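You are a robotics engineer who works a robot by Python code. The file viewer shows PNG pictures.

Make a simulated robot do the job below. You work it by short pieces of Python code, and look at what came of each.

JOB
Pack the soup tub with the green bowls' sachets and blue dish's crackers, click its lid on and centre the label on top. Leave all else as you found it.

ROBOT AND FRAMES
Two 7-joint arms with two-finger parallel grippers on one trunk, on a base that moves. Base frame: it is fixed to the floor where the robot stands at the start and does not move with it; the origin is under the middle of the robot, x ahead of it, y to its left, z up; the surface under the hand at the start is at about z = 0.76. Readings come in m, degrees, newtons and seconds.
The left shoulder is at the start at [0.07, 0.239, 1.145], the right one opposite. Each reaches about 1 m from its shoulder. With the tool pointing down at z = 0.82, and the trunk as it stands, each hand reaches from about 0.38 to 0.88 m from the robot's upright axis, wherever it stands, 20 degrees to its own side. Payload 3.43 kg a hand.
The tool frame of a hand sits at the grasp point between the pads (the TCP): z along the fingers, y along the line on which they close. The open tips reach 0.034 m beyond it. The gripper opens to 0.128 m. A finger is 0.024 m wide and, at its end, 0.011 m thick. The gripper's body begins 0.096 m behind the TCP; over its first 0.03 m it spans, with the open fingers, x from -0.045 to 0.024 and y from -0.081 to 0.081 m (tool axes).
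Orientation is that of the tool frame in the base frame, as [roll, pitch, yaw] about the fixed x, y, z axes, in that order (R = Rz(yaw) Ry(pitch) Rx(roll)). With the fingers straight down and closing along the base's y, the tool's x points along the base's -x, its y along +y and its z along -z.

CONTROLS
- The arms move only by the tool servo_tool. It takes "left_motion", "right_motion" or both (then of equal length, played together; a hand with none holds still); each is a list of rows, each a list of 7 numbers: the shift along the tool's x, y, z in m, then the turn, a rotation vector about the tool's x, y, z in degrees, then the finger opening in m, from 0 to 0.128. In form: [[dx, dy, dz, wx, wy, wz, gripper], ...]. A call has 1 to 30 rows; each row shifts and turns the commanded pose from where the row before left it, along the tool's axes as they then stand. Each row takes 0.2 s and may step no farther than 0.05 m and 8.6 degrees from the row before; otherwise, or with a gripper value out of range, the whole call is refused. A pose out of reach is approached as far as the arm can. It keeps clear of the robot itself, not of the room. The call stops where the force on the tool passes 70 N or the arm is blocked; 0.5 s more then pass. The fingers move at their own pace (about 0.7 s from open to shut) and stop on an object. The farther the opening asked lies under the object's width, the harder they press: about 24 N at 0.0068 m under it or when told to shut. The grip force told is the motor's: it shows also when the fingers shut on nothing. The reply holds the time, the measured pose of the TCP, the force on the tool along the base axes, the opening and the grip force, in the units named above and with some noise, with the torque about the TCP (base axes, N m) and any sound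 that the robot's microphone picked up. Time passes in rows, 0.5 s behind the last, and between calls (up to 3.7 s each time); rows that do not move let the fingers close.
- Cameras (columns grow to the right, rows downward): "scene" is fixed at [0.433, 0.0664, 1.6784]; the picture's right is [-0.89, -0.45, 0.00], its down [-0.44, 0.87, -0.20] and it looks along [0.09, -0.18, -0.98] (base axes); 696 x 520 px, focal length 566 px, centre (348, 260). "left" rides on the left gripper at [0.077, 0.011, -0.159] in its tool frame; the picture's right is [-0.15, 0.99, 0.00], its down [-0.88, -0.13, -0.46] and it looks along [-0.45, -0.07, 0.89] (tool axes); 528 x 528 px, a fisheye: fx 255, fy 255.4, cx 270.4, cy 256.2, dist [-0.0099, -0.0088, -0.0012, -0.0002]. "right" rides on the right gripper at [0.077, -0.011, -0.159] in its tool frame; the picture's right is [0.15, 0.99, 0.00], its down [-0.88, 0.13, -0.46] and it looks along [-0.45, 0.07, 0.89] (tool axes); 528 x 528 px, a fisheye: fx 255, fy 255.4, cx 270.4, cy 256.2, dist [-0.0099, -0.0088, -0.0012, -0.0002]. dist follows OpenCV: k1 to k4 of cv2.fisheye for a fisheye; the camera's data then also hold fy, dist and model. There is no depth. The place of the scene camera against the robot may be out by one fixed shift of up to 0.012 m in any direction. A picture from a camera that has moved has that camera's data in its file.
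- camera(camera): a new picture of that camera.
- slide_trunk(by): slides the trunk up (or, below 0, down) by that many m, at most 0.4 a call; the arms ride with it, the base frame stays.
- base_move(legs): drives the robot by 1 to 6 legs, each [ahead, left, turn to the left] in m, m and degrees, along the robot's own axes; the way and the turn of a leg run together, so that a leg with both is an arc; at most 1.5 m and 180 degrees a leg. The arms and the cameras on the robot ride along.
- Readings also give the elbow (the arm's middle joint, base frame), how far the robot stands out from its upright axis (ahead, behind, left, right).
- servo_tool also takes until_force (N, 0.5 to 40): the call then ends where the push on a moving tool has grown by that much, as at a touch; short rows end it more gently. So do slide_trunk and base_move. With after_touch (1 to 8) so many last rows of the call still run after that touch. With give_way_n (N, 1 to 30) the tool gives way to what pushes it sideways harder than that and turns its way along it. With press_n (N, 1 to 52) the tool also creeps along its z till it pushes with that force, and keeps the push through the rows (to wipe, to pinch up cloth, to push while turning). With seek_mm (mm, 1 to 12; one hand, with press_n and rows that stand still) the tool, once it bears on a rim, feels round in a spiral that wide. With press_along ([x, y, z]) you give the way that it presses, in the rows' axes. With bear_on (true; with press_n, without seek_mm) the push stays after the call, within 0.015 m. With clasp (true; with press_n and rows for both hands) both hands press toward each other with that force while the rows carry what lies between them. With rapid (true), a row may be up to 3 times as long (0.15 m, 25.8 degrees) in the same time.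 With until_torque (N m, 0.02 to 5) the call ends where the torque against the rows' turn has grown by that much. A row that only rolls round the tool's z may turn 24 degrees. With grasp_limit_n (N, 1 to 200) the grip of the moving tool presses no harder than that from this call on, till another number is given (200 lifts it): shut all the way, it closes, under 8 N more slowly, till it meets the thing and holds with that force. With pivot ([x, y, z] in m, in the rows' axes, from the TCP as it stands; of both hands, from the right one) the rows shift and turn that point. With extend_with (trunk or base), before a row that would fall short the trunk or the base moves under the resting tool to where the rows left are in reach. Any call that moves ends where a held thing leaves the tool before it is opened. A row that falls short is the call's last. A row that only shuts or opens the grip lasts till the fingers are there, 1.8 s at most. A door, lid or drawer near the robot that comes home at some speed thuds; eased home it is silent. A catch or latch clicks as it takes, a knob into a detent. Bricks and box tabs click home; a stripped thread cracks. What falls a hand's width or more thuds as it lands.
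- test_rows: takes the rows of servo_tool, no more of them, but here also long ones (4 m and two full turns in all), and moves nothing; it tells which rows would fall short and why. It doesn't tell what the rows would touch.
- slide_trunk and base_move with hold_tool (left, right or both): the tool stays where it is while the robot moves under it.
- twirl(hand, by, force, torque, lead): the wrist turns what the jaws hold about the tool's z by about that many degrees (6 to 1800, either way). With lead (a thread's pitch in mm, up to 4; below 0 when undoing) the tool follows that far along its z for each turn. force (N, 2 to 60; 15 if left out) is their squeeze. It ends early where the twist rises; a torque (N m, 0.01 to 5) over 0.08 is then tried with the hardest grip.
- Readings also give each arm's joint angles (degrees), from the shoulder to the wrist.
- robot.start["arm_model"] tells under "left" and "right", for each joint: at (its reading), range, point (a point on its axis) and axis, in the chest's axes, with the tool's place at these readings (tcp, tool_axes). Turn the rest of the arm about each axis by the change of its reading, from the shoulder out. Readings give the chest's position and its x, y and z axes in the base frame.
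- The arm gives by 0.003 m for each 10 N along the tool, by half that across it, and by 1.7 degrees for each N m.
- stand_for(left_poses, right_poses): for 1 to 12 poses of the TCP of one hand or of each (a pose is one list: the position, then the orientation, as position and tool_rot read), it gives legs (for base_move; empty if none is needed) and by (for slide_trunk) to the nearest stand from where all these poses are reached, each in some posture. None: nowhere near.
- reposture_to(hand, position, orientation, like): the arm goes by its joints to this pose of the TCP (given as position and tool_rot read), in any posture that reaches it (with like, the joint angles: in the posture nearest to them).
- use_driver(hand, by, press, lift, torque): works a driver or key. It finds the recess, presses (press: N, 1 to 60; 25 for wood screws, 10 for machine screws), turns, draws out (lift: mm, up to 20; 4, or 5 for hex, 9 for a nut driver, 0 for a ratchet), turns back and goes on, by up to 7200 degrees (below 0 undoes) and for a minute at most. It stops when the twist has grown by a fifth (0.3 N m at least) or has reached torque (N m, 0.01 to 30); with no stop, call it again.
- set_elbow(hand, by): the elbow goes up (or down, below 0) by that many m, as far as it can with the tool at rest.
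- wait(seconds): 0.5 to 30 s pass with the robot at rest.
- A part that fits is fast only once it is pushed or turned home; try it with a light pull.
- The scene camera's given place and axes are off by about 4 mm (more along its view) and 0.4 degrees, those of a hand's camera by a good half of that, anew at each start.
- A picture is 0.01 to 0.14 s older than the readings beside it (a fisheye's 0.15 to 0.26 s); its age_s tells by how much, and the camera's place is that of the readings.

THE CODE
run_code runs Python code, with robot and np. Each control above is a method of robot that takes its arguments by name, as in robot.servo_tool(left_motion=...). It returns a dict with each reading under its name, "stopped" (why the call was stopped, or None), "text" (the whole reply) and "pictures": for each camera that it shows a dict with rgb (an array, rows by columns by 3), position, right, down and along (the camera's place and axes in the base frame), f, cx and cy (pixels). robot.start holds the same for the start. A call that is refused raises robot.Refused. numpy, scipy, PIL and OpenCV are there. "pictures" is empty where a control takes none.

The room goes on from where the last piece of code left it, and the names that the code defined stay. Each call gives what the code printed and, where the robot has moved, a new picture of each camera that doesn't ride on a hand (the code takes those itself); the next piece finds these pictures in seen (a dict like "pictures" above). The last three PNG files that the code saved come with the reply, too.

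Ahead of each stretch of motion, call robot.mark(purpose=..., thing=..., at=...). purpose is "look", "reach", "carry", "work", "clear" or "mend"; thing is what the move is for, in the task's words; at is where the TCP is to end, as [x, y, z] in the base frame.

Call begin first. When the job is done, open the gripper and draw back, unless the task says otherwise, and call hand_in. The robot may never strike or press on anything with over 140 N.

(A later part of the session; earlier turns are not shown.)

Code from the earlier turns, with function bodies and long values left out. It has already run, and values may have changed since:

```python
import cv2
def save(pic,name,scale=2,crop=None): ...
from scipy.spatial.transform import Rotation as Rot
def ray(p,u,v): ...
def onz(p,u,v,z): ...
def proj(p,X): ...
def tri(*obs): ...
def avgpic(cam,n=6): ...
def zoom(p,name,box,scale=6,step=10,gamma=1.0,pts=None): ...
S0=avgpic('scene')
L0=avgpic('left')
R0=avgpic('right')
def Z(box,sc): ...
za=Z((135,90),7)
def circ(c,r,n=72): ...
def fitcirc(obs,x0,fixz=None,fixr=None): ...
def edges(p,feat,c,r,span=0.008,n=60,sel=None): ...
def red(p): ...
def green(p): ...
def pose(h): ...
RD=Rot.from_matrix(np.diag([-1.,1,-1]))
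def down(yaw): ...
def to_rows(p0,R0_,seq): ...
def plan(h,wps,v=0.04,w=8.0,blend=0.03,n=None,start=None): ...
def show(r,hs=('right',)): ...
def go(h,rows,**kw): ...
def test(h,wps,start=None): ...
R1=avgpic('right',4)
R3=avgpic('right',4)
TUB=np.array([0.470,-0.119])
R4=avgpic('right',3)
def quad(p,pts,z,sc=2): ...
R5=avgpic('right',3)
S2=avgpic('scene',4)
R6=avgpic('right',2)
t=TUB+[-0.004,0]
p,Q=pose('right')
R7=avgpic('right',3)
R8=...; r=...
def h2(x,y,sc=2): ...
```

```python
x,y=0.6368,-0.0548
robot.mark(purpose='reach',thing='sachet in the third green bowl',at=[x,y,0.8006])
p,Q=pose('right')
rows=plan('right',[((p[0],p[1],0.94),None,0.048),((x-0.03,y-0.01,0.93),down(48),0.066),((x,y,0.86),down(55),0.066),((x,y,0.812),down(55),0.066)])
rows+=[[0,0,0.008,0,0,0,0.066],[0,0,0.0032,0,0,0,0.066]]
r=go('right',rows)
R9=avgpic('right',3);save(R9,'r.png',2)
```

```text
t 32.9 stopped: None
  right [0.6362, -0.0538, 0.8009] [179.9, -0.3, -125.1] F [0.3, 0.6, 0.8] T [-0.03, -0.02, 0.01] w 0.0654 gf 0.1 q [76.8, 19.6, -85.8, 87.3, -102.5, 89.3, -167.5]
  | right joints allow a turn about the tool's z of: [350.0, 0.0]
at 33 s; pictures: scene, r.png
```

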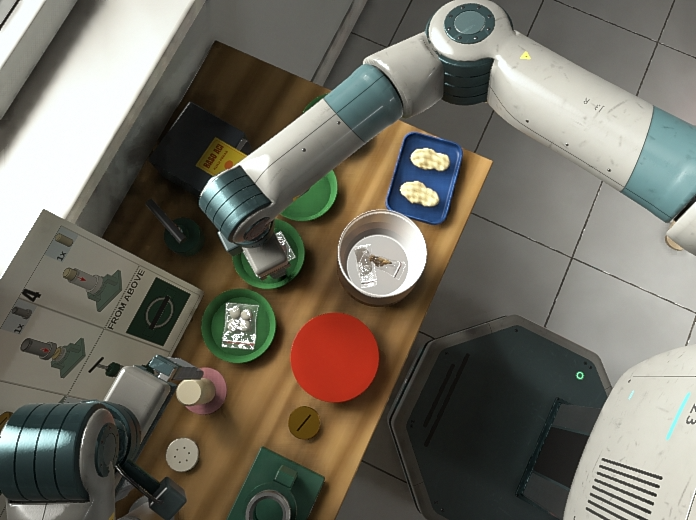

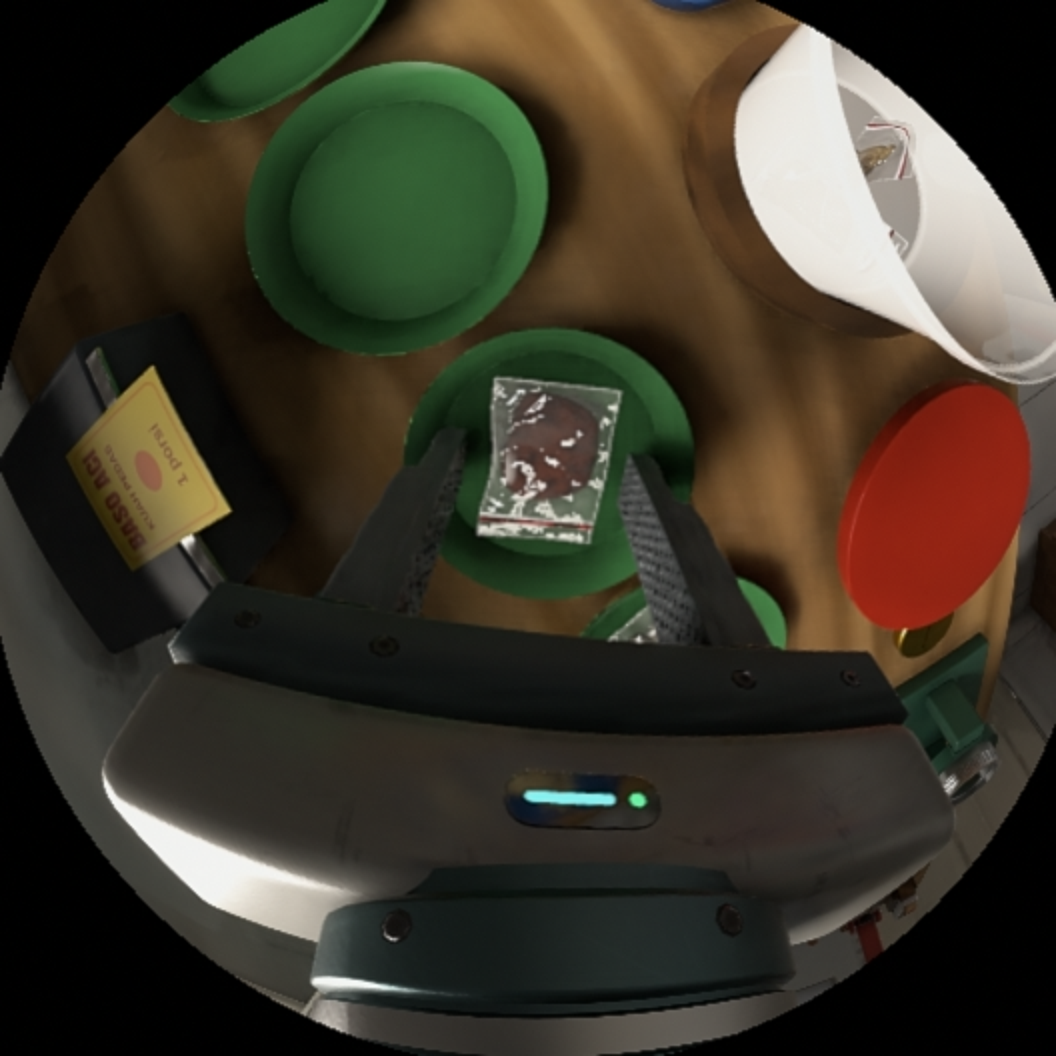

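```python
R9=avgpic('right',8)
zoom(R9,'b.png',(405,175,528,335),6,gamma=0.5,pts=circ((0.4635,0.0453,0.7955),0.0684,36))
zoom(R9,'c.png',(0,145,160,335),5,gamma=0.5)
S3=avgpic('scene',4)
r=go('right',[[0,0,0,0,0,0,0.001]],grasp_limit_n=7)
R10=avgpic('right',2);zoom(R10,'a.png',(170,120,380,320),3)
```

```text
t 38.3 stopped: None
  right [0.6367, -0.0552, 0.8017] [-179.9, 0.0, -125.2] F [0.4, 0.8, 1.3] T [0.04, 0.01, -0.01] w 0.0075 gf 6.0 q [76.8, 19.9, -85.9, 87.9, -102.8, 89.0, -167.2]
  | right joints allow a turn about the tool's z of: [350.0, 0.0]
at 38 s; pictures: scene, b.png, c.png, a.png
```

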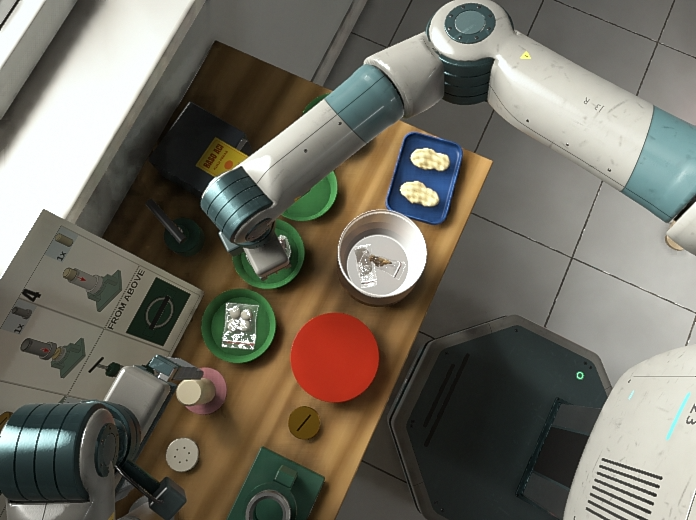

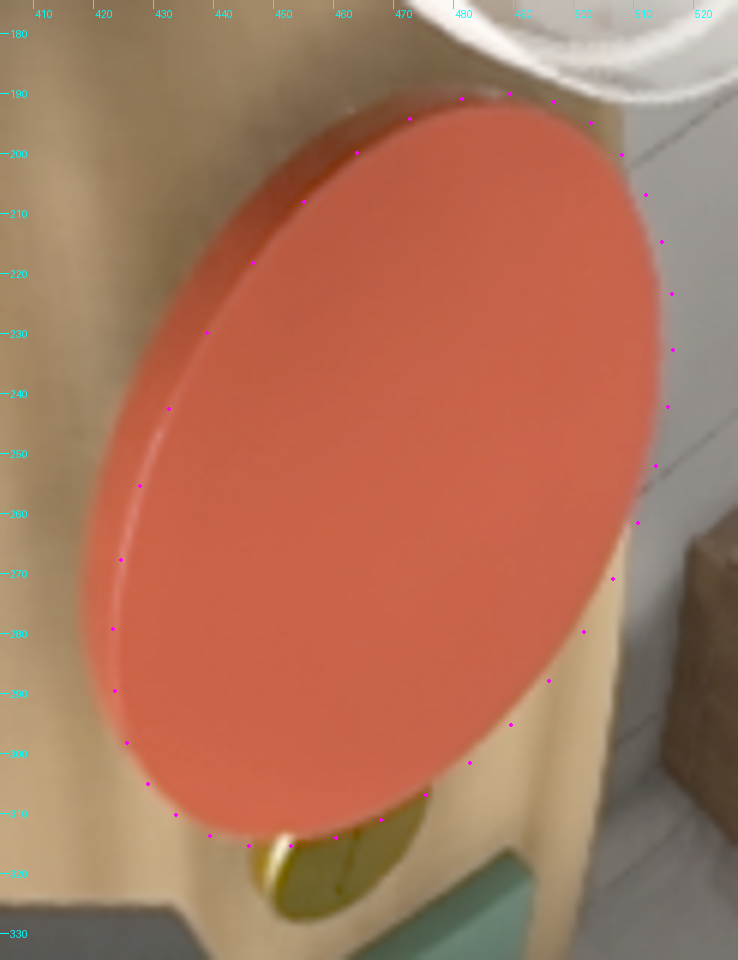

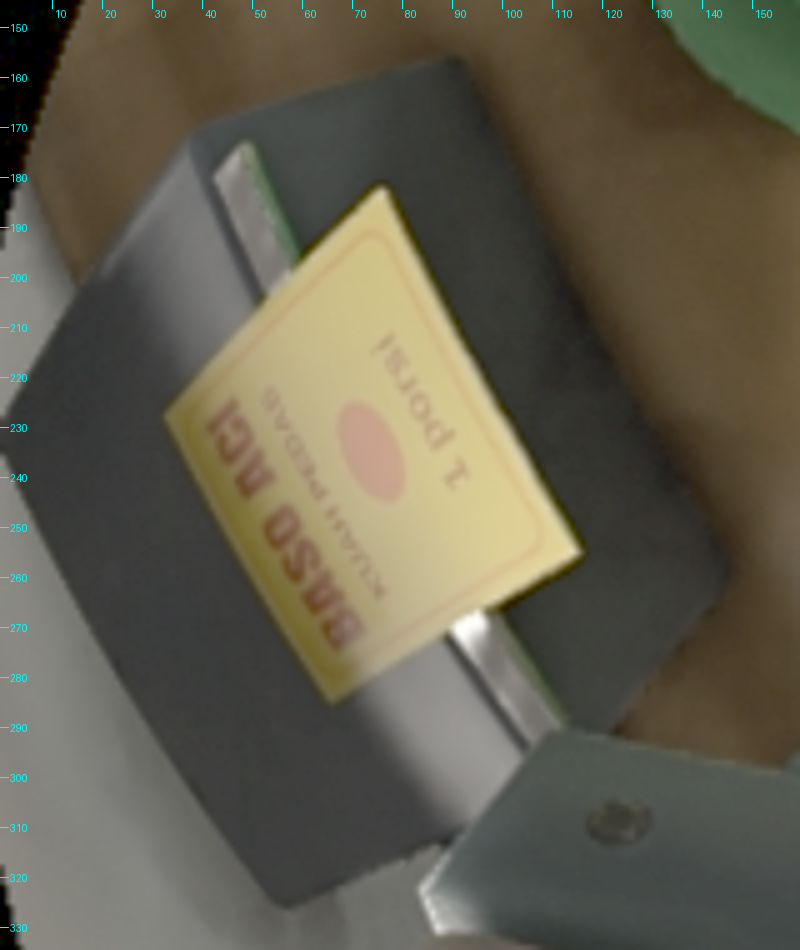

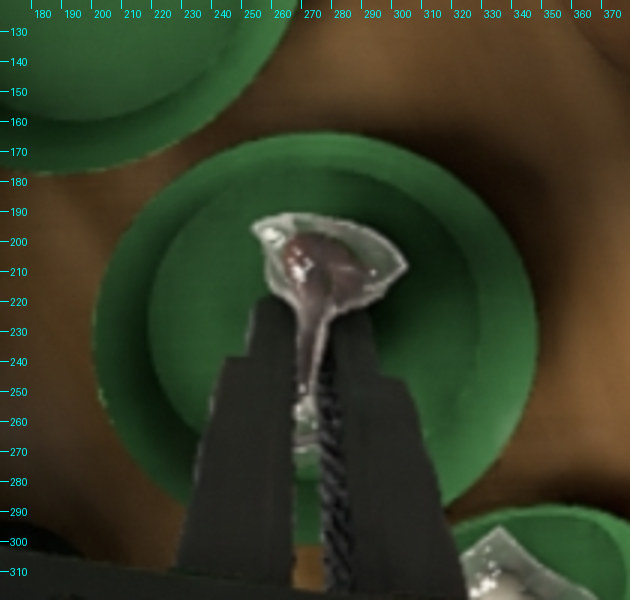

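```python
t=TUB+[-0.001,-0.010]
robot.mark(purpose='carry',thing='third sachet to the soup tub',at=[*map(float,t),0.835])
p,Q=pose('right')
r=go('right',plan('right',[((p[0]-0.005,p[1],0.86),None,None),((0.60,-0.07,0.948),down(45),None),((*t,0.948),down(24),None),((*t,0.835),down(20),None)]))
R11=avgpic('right',3);save(R11,'a.png',1.5)
if r['stopped'] is None:
    robot.mark(purpose='clear',thing='third sachet',at=[*map(float,t),0.94])
    r=go('right',[[0,0,0,0,0,0,0.044]])
    R12=avgpic('right',5);save(R12,'r.png',2)
```

```text
t 41.1 stopped: None
  right [0.4708, -0.1304, 0.8343] [-180.0, -0.3, -159.5] F [0.1, -1.1, 0.2] T [0.01, 0.02, -0.01] w 0.0074 gf 5.7 q [75.3, 35.9, -84.8, 125.2, -101.8, 94.1, -112.1]
  | right joints allow a turn about the tool's z of: [290.0, -60.0]
t 43.5 stopped: None
  right [0.4706, -0.13, 0.8333] [-180.0, -0.2, -159.5] F [1.5, -0.5, 0.0] T [-0.02, -0.02, 0.02] w 0.0442 gf 0.1 q [75.2, 36.0, -84.9, 125.2, -101.9, 94.1, -112.2]
  | right joints allow a turn about the tool's z of: [290.0, -60.0]
at 44 s; pictures: scene, a.png, r.png
```

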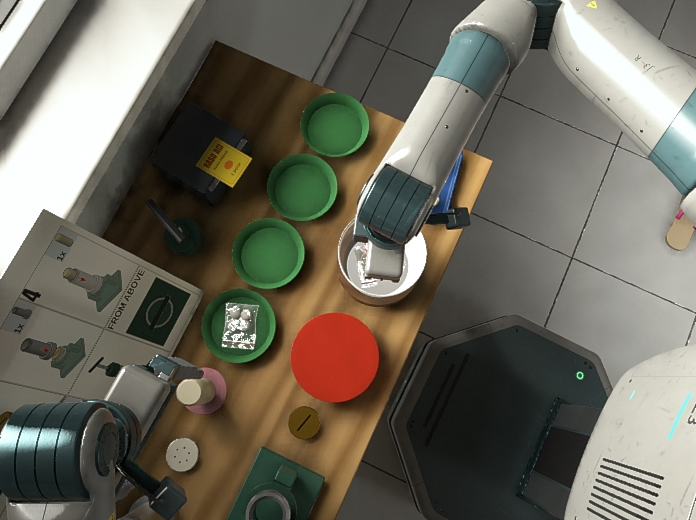

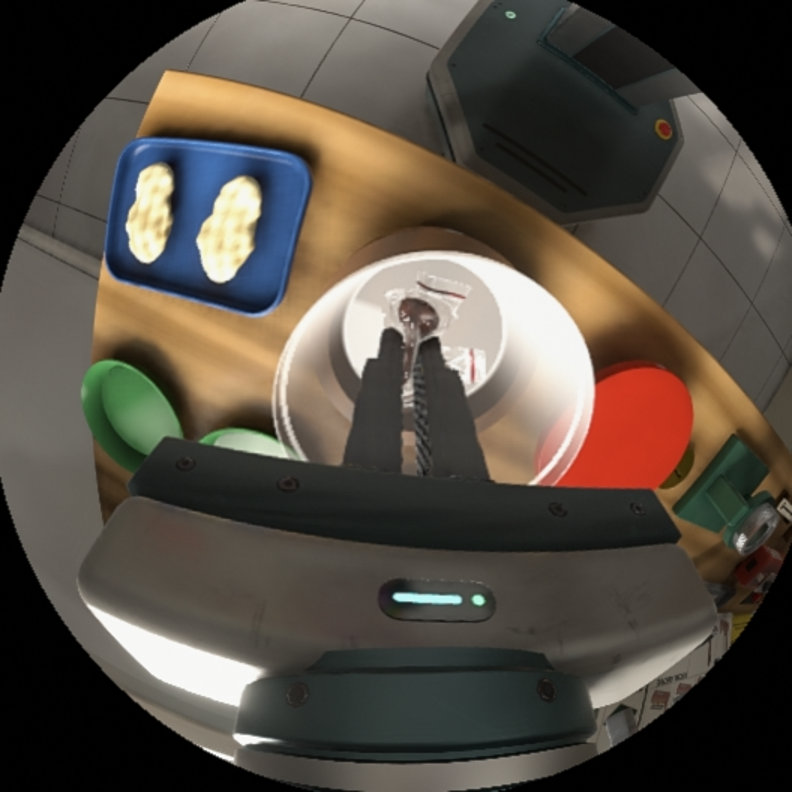

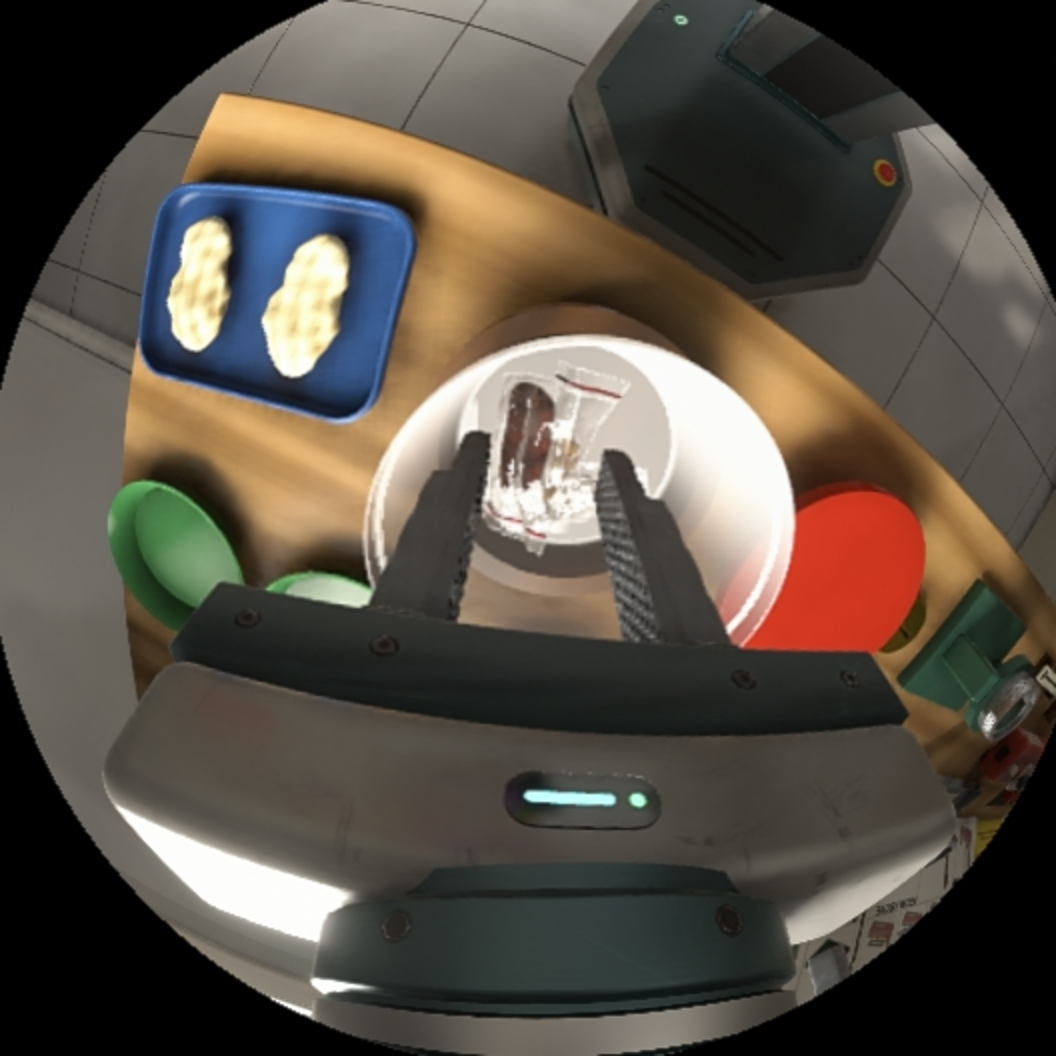

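```python
def ortho(p,c,z,half=0.06,res=0.0005):
    g=np.arange(-half,half,res);X,Y=np.meshgrid(c[0]-g,c[1]-g,indexing='ij')
    uv=proj(p,np.stack([X.ravel(),Y.ravel(),np.full(X.size,z)],1)).reshape(*X.shape,2).astype(np.float32)
    return cv2.remap(p['rgb'],uv[...,0],uv[...,1],cv2.INTER_CUBIC),X,Y
from scipy import ndimage as ndi
def crk(p,c,z):
    im,X,Y=ortho(p,c,z,0.05);a=im.astype(float)
    m=(a[...,0]>a[...,2]+3)&(a[...,0]>120)|(a.min(2)>215)
    l,n=ndi.label(m);m=ndi.binary_fill_holes(l==l[100,100])
    P=np.stack([X[m],Y[m]],1);mu=P.mean(0);w,v=np.linalg.eigh(np.cov(P.T));d=v[:,1]*np.sign(v[0,1]);n_=np.array([-d[1],d[0]])
    return mu,round(float(np.degrees(np.arctan2(d[1],d[0]))),1),round(float(np.ptp(P@d)),4),round(float(np.ptp(P@n_)),4)
for c in [(0.4738,-0.3197),(0.4634,-0.2575)]:
    ob=[]
    for p in (S0,R0,R1,R5,R8,R12):
        o=crk(p,c,0.776);print(o);ob.append((p,*proj(p,[*o[0],0.776])[0]))
    print(tri(*ob[1:]))
test('left',[((0.621,0.07,0.9),down(112.5)),((0.621,0.07,0.8),down(112.5)),((0.6,0.05,0.95),down(110)),((0.47,-0.11,0.95),down(90)),((0.47,-0.11,0.84),down(90))])
```

```text
(array([ 0.4736, -0.32  ]), 14.6, 0.0664, 0.0382)
(array([ 0.473 , -0.3197]), 16.9, 0.065, 0.0372)
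(array([ 0.4709, -0.3226]), 17.1, 0.0663, 0.0375)
(array([ 0.4732, -0.3197]), 15.7, 0.0659, 0.0403)
(array([ 0.4733, -0.3187]), 11.5, 0.0679, 0.0424)
(array([ 0.4725, -0.319 ]), 12.6, 0.0676, 0.0411)
(array([ 0.4729, -0.32  ,  0.7761]), [0.00031382143436500885, 0.0025707676930476465, 0.00041641417507733245, 0.0012300311935845025, 0.0008975995384271452])
(array([ 0.4637, -0.2571]), 3.5, 0.0678, 0.0395)
(array([ 0.4625, -0.2577]), 4.6, 0.067, 0.0388)
(array([ 0.4605, -0.2601]), 4.2, 0.0702, 0.0393)
(array([ 0.4628, -0.2569]), 3.9, 0.068, 0.0394)
(array([ 0.4621, -0.2555]), 2.5, 0.0682, 0.0399)
(array([ 0.4613, -0.2559]), 3.1, 0.0683, 0.0399)
(array([ 0.4619, -0.2576,  0.7751]), [0.0003397830260971686, 0.002935371440191297, 0.0003291087402468002, 0.0015483950394825842, 0.0011801966784720428])
left hand would fall short: row 4, 5 (row 4: the arm would meet the other arm; short by 0.067 m and 6.0 degrees; the last pose is in reach with the trunk moved by -0.2 m; with extend_with the robot looks for a place from which the rows are in reach)
at 44 s; pictures: scene
```

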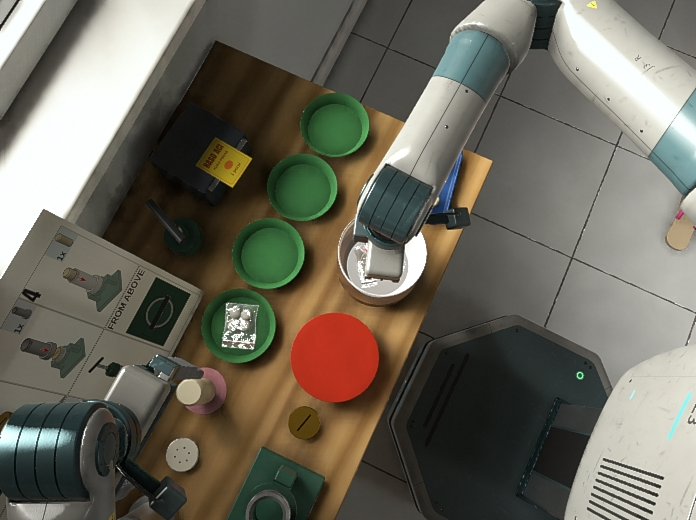

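```python
robot.mark(purpose='reach',thing='first cracker in the blue dish',at=[0.473,-0.32,0.803])
p,Q=pose('right')
r=go('right',plan('right',[((p[0],p[1],0.94),None,0.044),((0.473,-0.29,0.935),down(16),0.052),((0.473,-0.32,0.875),down(16),0.052),((0.473,-0.32,0.84),down(16),0.052)]))
R13=avgpic('right',5);save(R13,'r.png',2)
robot.mark(purpose='reach',thing='sachet in the fourth green bowl',at=[0.6215,0.07,0.8006])
r=go('left',plan('left',[((0.6215,0.075,0.93),down(100),0.068),((0.6215,0.07,0.845),down(112.5),0.066)]))
L1=avgpic('left',5);save(L1,'l.png',2)
```

```text
t 47.4 stopped: None
  right [0.4711, -0.3219, 0.8405] [179.9, 0.3, -164.4] F [0.3, -0.6, -0.1] T [0.0, -0.04, 0.01] w 0.0504 gf 0.1 q [71.6, 62.9, -79.3, 126.6, -100.5, 90.0, -132.7]
  | right joints allow a turn about the tool's z of: [300.0, -40.0]
t 51.9 stopped: None
  left [0.6206, 0.0703, 0.8463] [179.8, 0.2, -67.3] F [-0.1, 0.2, -0.6] T [0.02, 0.03, -0.03] w 0.0656 gf 0.2 q [80.7, 23.0, -85.4, 93.7, -98.5, 91.5, 2.9]
  | left joints allow a turn about the tool's z of: [170.0, -170.0]
at 52 s; pictures: scene, r.png, l.png
```

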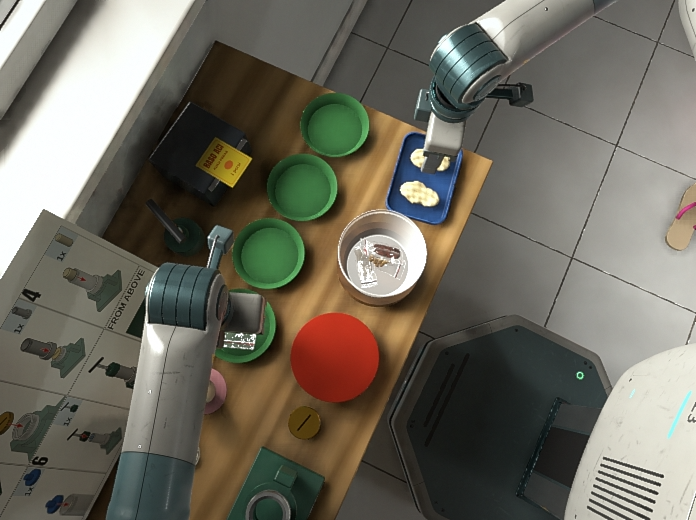

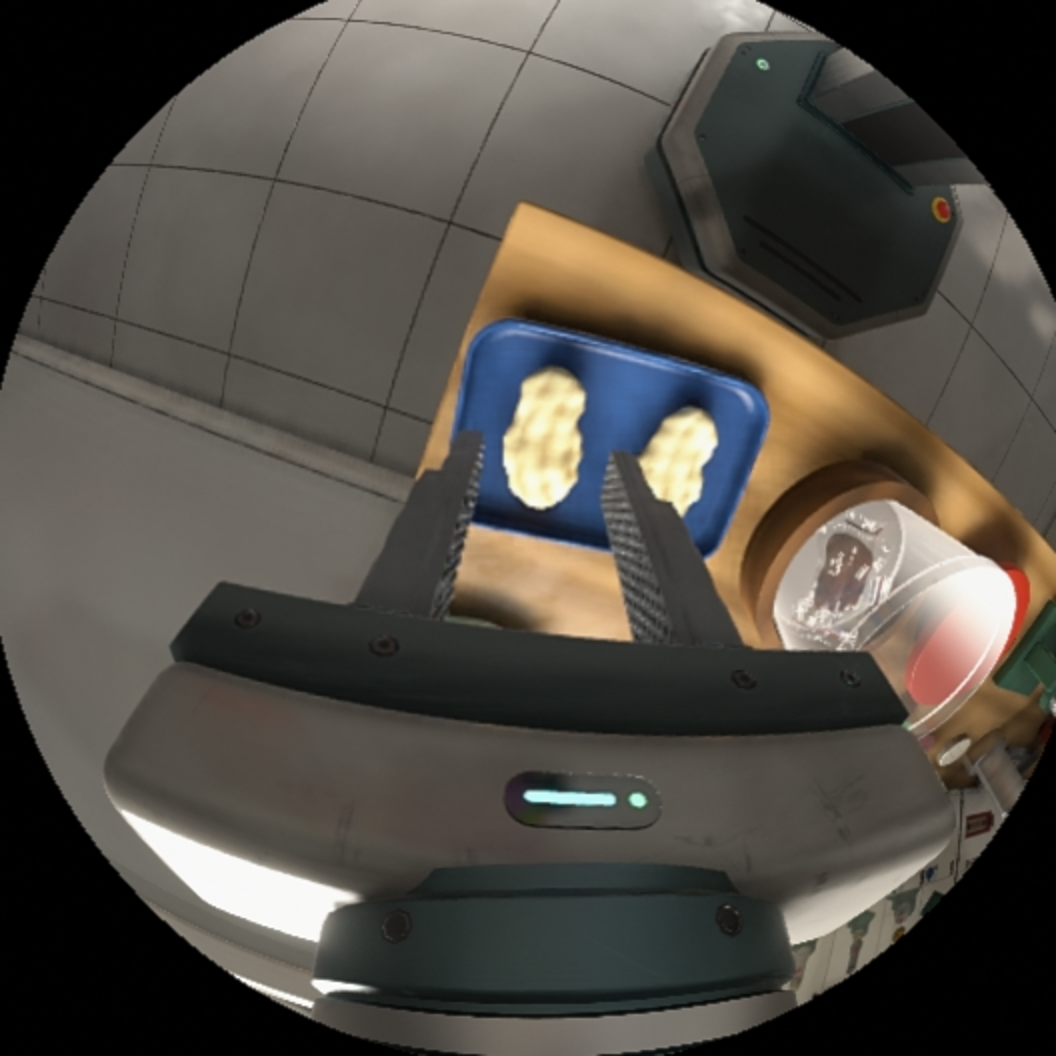

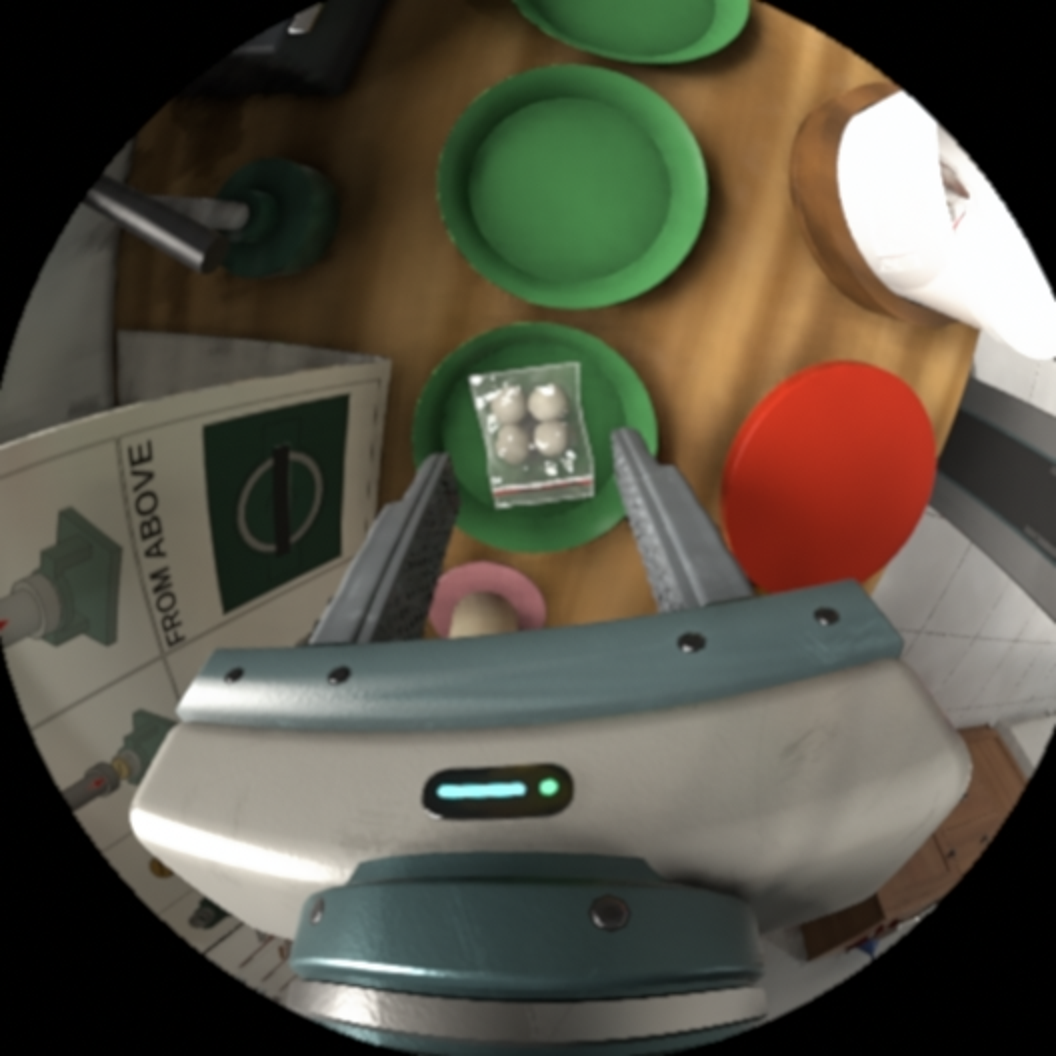

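```python
P=quad(L1,[(470,373),(497,509),(595,497),(579,362)],0.769)
p,Q=pose('left')
tips=np.array([p+Q.apply([sx*0.012,sy*0.0328,0.034]) for sx in(-1,1) for sy in (-1,1)])
zoom(L1,'b.png',(190,140,360,300),5,pts=tips)
x,y=P.mean(0)[:2]+0.003*Q.apply([1,0,0])[:2]
print(x,y)
test('left',[((x,y,0.8),down(112.5)),((0.6,0.05,0.95),down(110)),((0.466,-0.112,0.95),down(80)),((0.466,-0.112,0.84),down(80))])
if abs(x-0.622)<0.004 and abs(y-0.067)<0.004:
    rows=plan('left',[((x,y,0.812),down(112.5),0.066)])+[[0,0,0.008,0,0,0,0.066],[0,0,0.003,0,0,0,0.066]]
    r=go('left',rows)
    L2=avgpic('left',4)
    if r['left_contact_force'][2]<4:
        r=go('left',[[0,0,0,0,0,0,0.001]],grasp_limit_n=6)
    L3=avgpic('left',3);zoom(L3,'a.png',(170,120,380,320),4)
```

```text
[0.6216 0.074  0.769 ] long axis 112.54616007572612 [0.0725, 0.0513, 0.0706, 0.0514]
0.6228042038765373 0.0712592315746284
every row is in reach
at 52 s; pictures: scene, b.png
```

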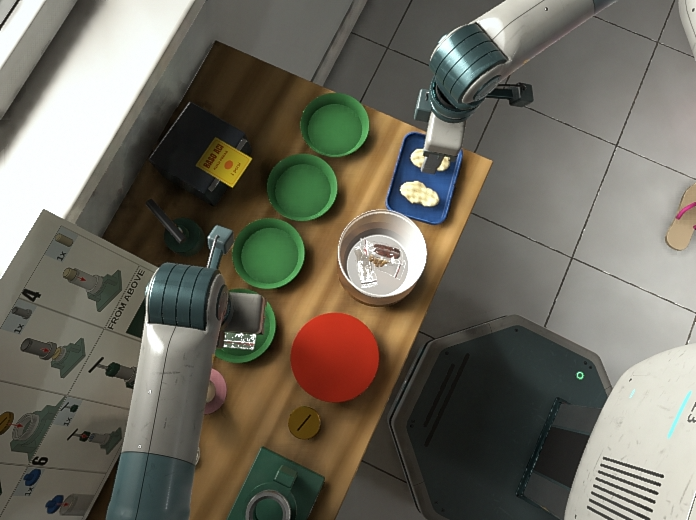

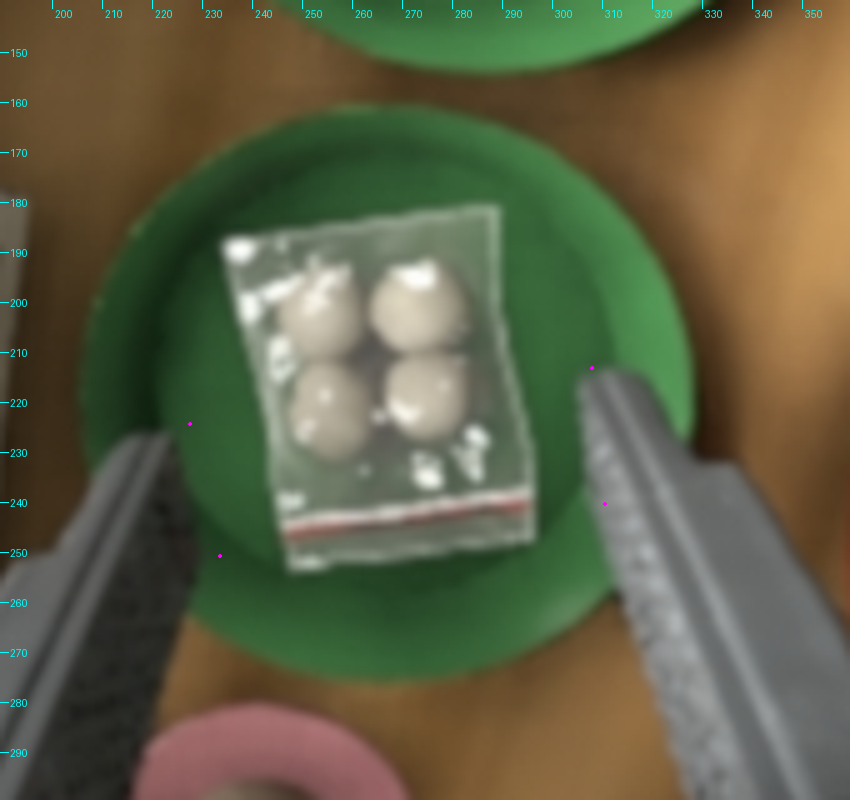

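```python
x,y=0.6218,0.068
rows=plan('left',[((x,y,0.812),down(112.5),0.066)])+[[0,0,0.008,0,0,0,0.066],[0,0,0.003,0,0,0,0.066]]
r=go('left',rows)
L2=avgpic('left',4);save(L2,'l.png',2)
if r['left_contact_force'][2]<4:
    r=go('left',[[0,0,0,0,0,0,0.001]],grasp_limit_n=6)
L3=avgpic('left',3);zoom(L3,'a.png',(170,120,380,320),4)
```

```text
t 53.3 stopped: None
  left [0.6227, 0.0687, 0.8022] [-179.6, -0.1, -67.7] F [0.8, 0.4, 0.7] T [-0.04, 0.0, 0.0] w 0.0656 gf 0.0 q [77.4, 22.4, -87.2, 92.1, -102.3, 88.1, 1.7]
  | left joints allow a turn about the tool's z of: [170.0, -180.0]
t 58.0 stopped: None
  left [0.6228, 0.0684, 0.8023] [-180.0, 0.0, -67.9] F [-0.1, -0.5, 0.9] T [-0.03, 0.0, 0.03] w 0.0043 gf 14.0 q [77.4, 22.3, -87.1, 91.7, -101.9, 88.2, 1.4]
  | left joints allow a turn about the tool's z of: [170.0, -180.0]
at 58 s; pictures: scene, l.png, a.png
```

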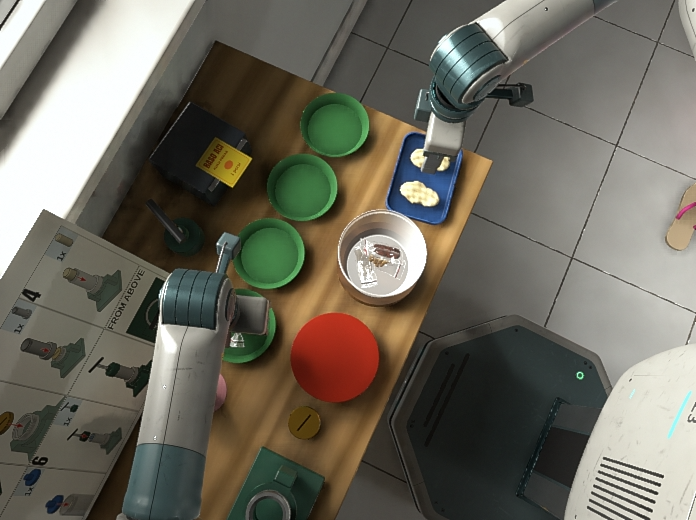

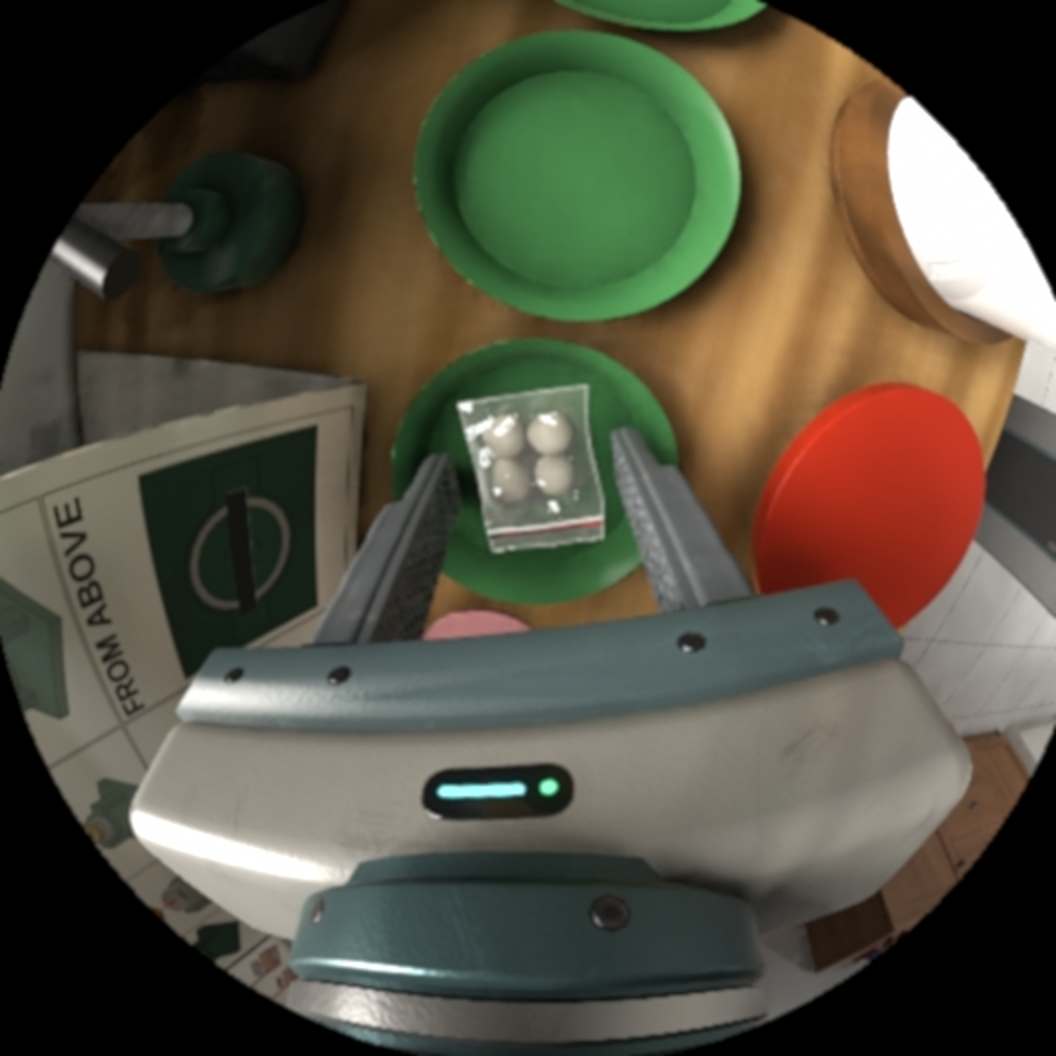

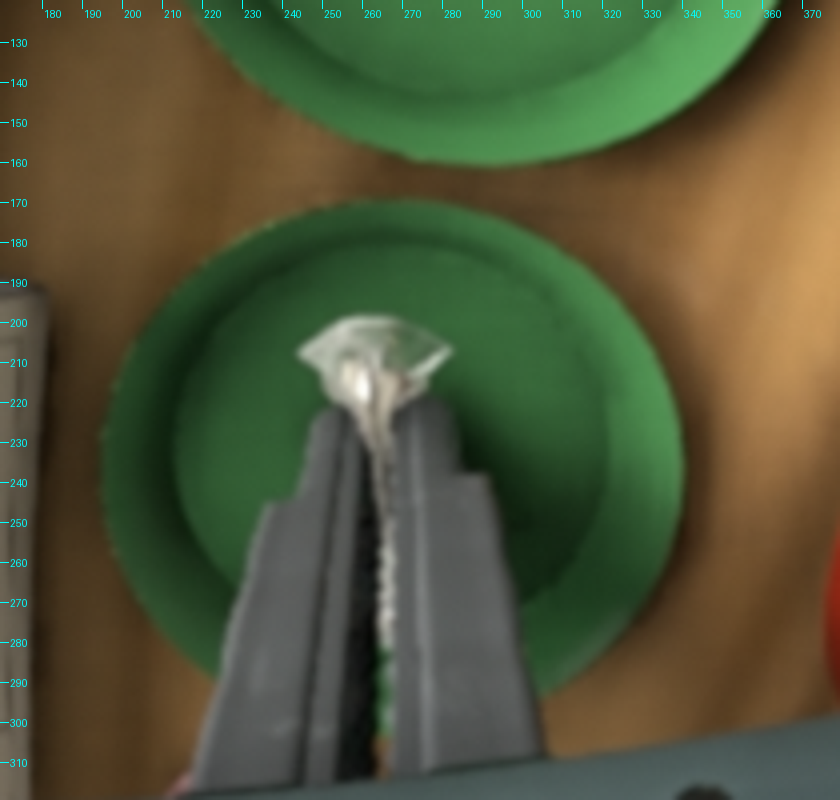

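```python
t=TUB+[-0.008,0.008]
robot.mark(purpose='carry',thing='fourth sachet to the soup tub',at=[*map(float,t),0.838])
p,Q=pose('left')
r=go('left',plan('left',[((p[0]-0.003,p[1]-0.003,0.865),None,None),((0.575,0.015,0.948),down(100),None),((*t,0.948),down(78),None),((*t,0.838),down(75),None)]))
L4=avgpic('left',3);save(L4,'a.png',1.5)
if r['stopped'] is None and abs(r['left_position'][2]-0.838)<0.01:
    robot.mark(purpose='clear',thing='fourth sachet',at=[*map(float,t),0.94])
    r=go('left',[[0,0,0,0,0,0,0.044]])
    L5=avgpic('left',5);save(L5,'l.png',2)
```

```text
t 61.4 stopped: None
  left [0.4629, -0.112, 0.8364] [-180.0, 0.1, -104.9] F [0.4, 0.2, 1.2] T [0.01, -0.02, 0.01] w 0.0049 gf 7.4 q [80.5, 2.5, -90.8, 104.1, -99.7, 91.2, -3.4]
  | left joints allow a turn about the tool's z of: [170.0, -180.0]
t 63.8 stopped: None
  left [0.4627, -0.1121, 0.8367] [-179.7, -0.2, -105.0] F [-0.4, 0.1, 0.3] T [-0.01, 0.0, -0.02] w 0.0439 gf 0.1 q [80.5, 2.7, -90.7, 104.4, -100.0, 91.0, -3.2]
  | left joints allow a turn about the tool's z of: [170.0, -180.0]
at 67 s; pictures: scene, a.png, l.png
```

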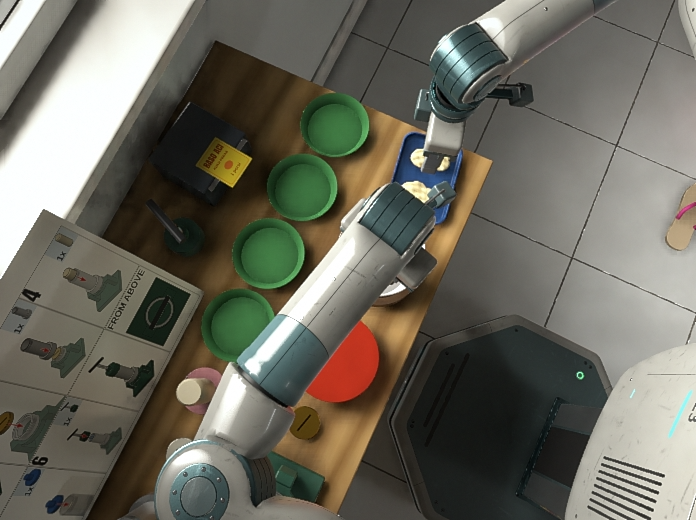

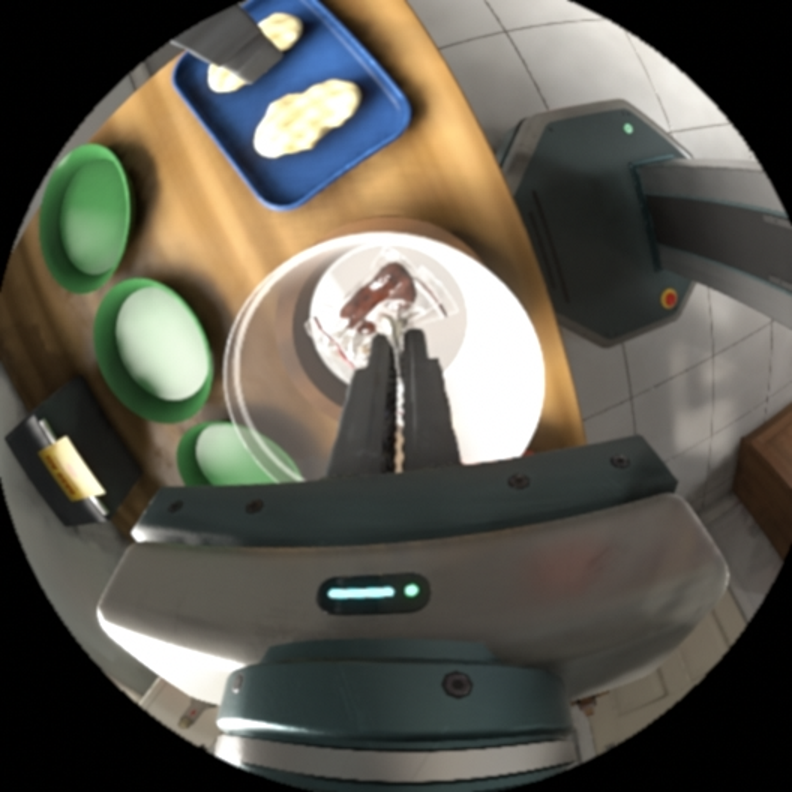

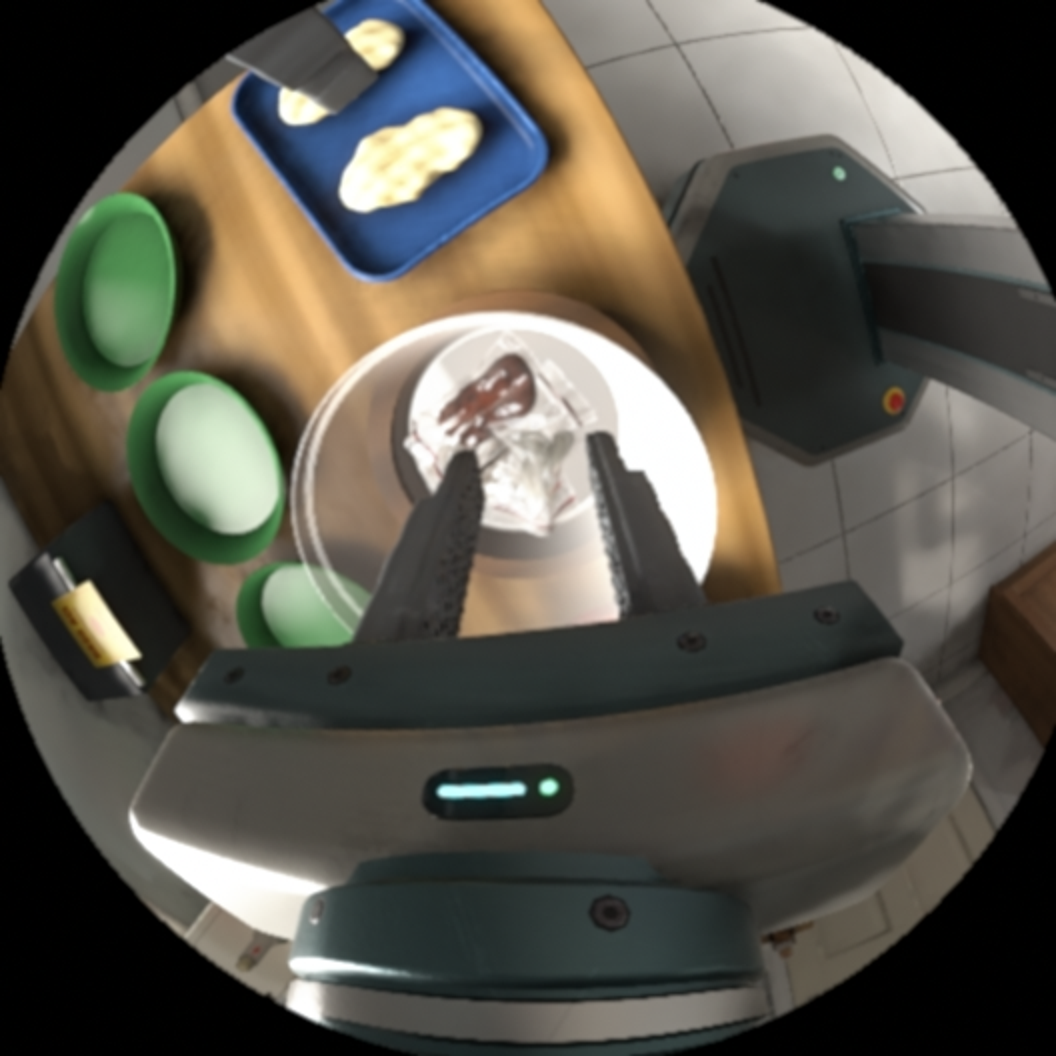

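```python
def side(yaw,al): return Rot.from_euler('z',yaw,degrees=True)*Rot.from_euler('y',al,degrees=True)*RD
LID=np.array([0.4635,0.0453]);RL=0.068
def lidpose(h,c,zc,w=0.10,al=21,ax=0,back=0):
    yaw=(90 if h=='left' else -90)+ax
    Q=side(yaw,al);inw=Rot.from_euler('z',yaw,degrees=True).apply([-1,0,0])
    corner=np.array([c[0],c[1],zc])-inw*(np.sqrt(RL**2-(w/2)**2)+back)
    return corner-Q.apply([0.012,0,0.034]),Q
def test2(wl,wr):
    r=robot.test_rows(left_motion=to_rows(*pose('left'),[(np.array(p,float),q,0.1) for p,q in wl]),right_motion=to_rows(*pose('right'),[(np.array(p,float),q,0.1) for p,q in wr]));print(r['text'])
pl,Ql=pose('left');pr,Qr=pose('right')
for al in (16,21,26):
    seq=lambda h:[lidpose(h,LID,0.90,al=al,back=0.02),lidpose(h,LID,0.786,al=al),lidpose(h,LID,0.90,al=al),lidpose(h,TUB,0.90,al=al),lidpose(h,TUB,0.86,al=al)]
    print(al,lidpose('left',LID,0.786,al=al)[0],lidpose('right',LID,0.786,al=al)[0])
    test2([(pl+[0,0,0.11],Ql),lidpose('left',LID,0.90,al=al,back=0.02)]+seq('left'),[(pr+[0,0,0.1],Qr),(pr+[0,0.05,0.1],down(-45))]+seq('right'))
```

```text
16 [0.4635 0.1123 0.8154] [ 0.4635 -0.0217  0.8154]
every row is in reach
21 [0.4635 0.1148 0.8134] [ 0.4635 -0.0242  0.8134]
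every row is in reach
26 [0.4635 0.1171 0.8113] [ 0.4635 -0.0265  0.8113]
every row is in reach
at 72 s; pictures: scene
```

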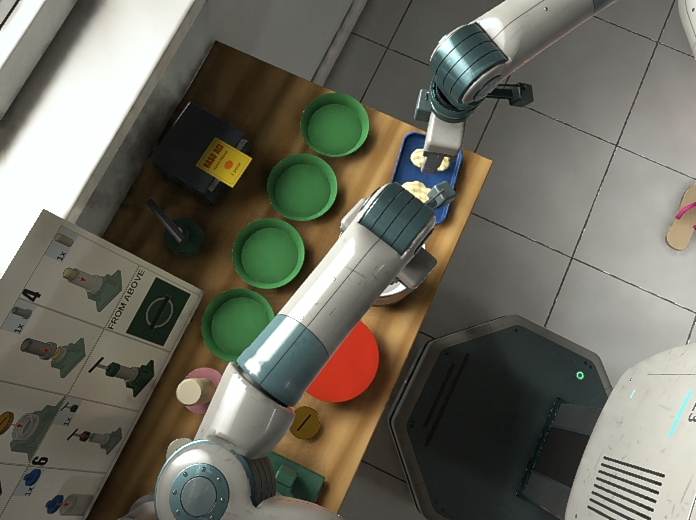

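```python
pw,Qw=lidpose('left',LID,0.83,back=0.008)
robot.mark(purpose='clear',thing='soup tub',at=[*map(float,pw)])
p,Q=pose('left')
r=go('left',plan('left',[((p[0],p[1],0.945),None,0.044),((0.4635,0.04,0.93),side(87,14),0.10),(pw,Qw,0.116)]))
L6=avgpic('left',5);save(L6,'l.png',2)
o=crk(R13,(0.473,-0.32),0.776);print(o)
x,y=o[0]
robot.mark(purpose='reach',thing='first cracker in the blue dish',at=[float(x),float(y),0.8035])
r=go('right',plan('right',[((x,y,0.822),down(16),0.0504),((x,y,0.8035),down(16),0.0504)],v=0.015))
R14=avgpic('right',3);zoom(R14,'a.png',(170,120,420,320),4)
```

```text
t 75.2 stopped: None
  left [0.4608, 0.1223, 0.8584] [-179.9, -20.9, -89.8] F [-0.2, 0.1, 0.3] T [0.01, -0.03, -0.04] w 0.116 gf 0.2 q [69.4, 47.0, -75.9, 129.8, -98.3, 77.2, -9.7]
  | left joints allow a turn about the tool's z of: [160.0, -180.0]
(array([ 0.4726, -0.3192]), 16.6, 0.0684, 0.0371)
t 78.0 stopped: None
  right [0.4727, -0.318, 0.8053] [180.0, -0.3, -163.9] F [-0.3, 0.5, 0.0] T [0.01, -0.01, -0.02] w 0.0504 gf 0.2 q [69.8, 61.7, -82.4, 124.8, -103.6, 87.2, -133.3]
  | right joints allow a turn about the tool's z of: [310.0, -40.0]
at 78 s; pictures: scene, l.png, a.png
```

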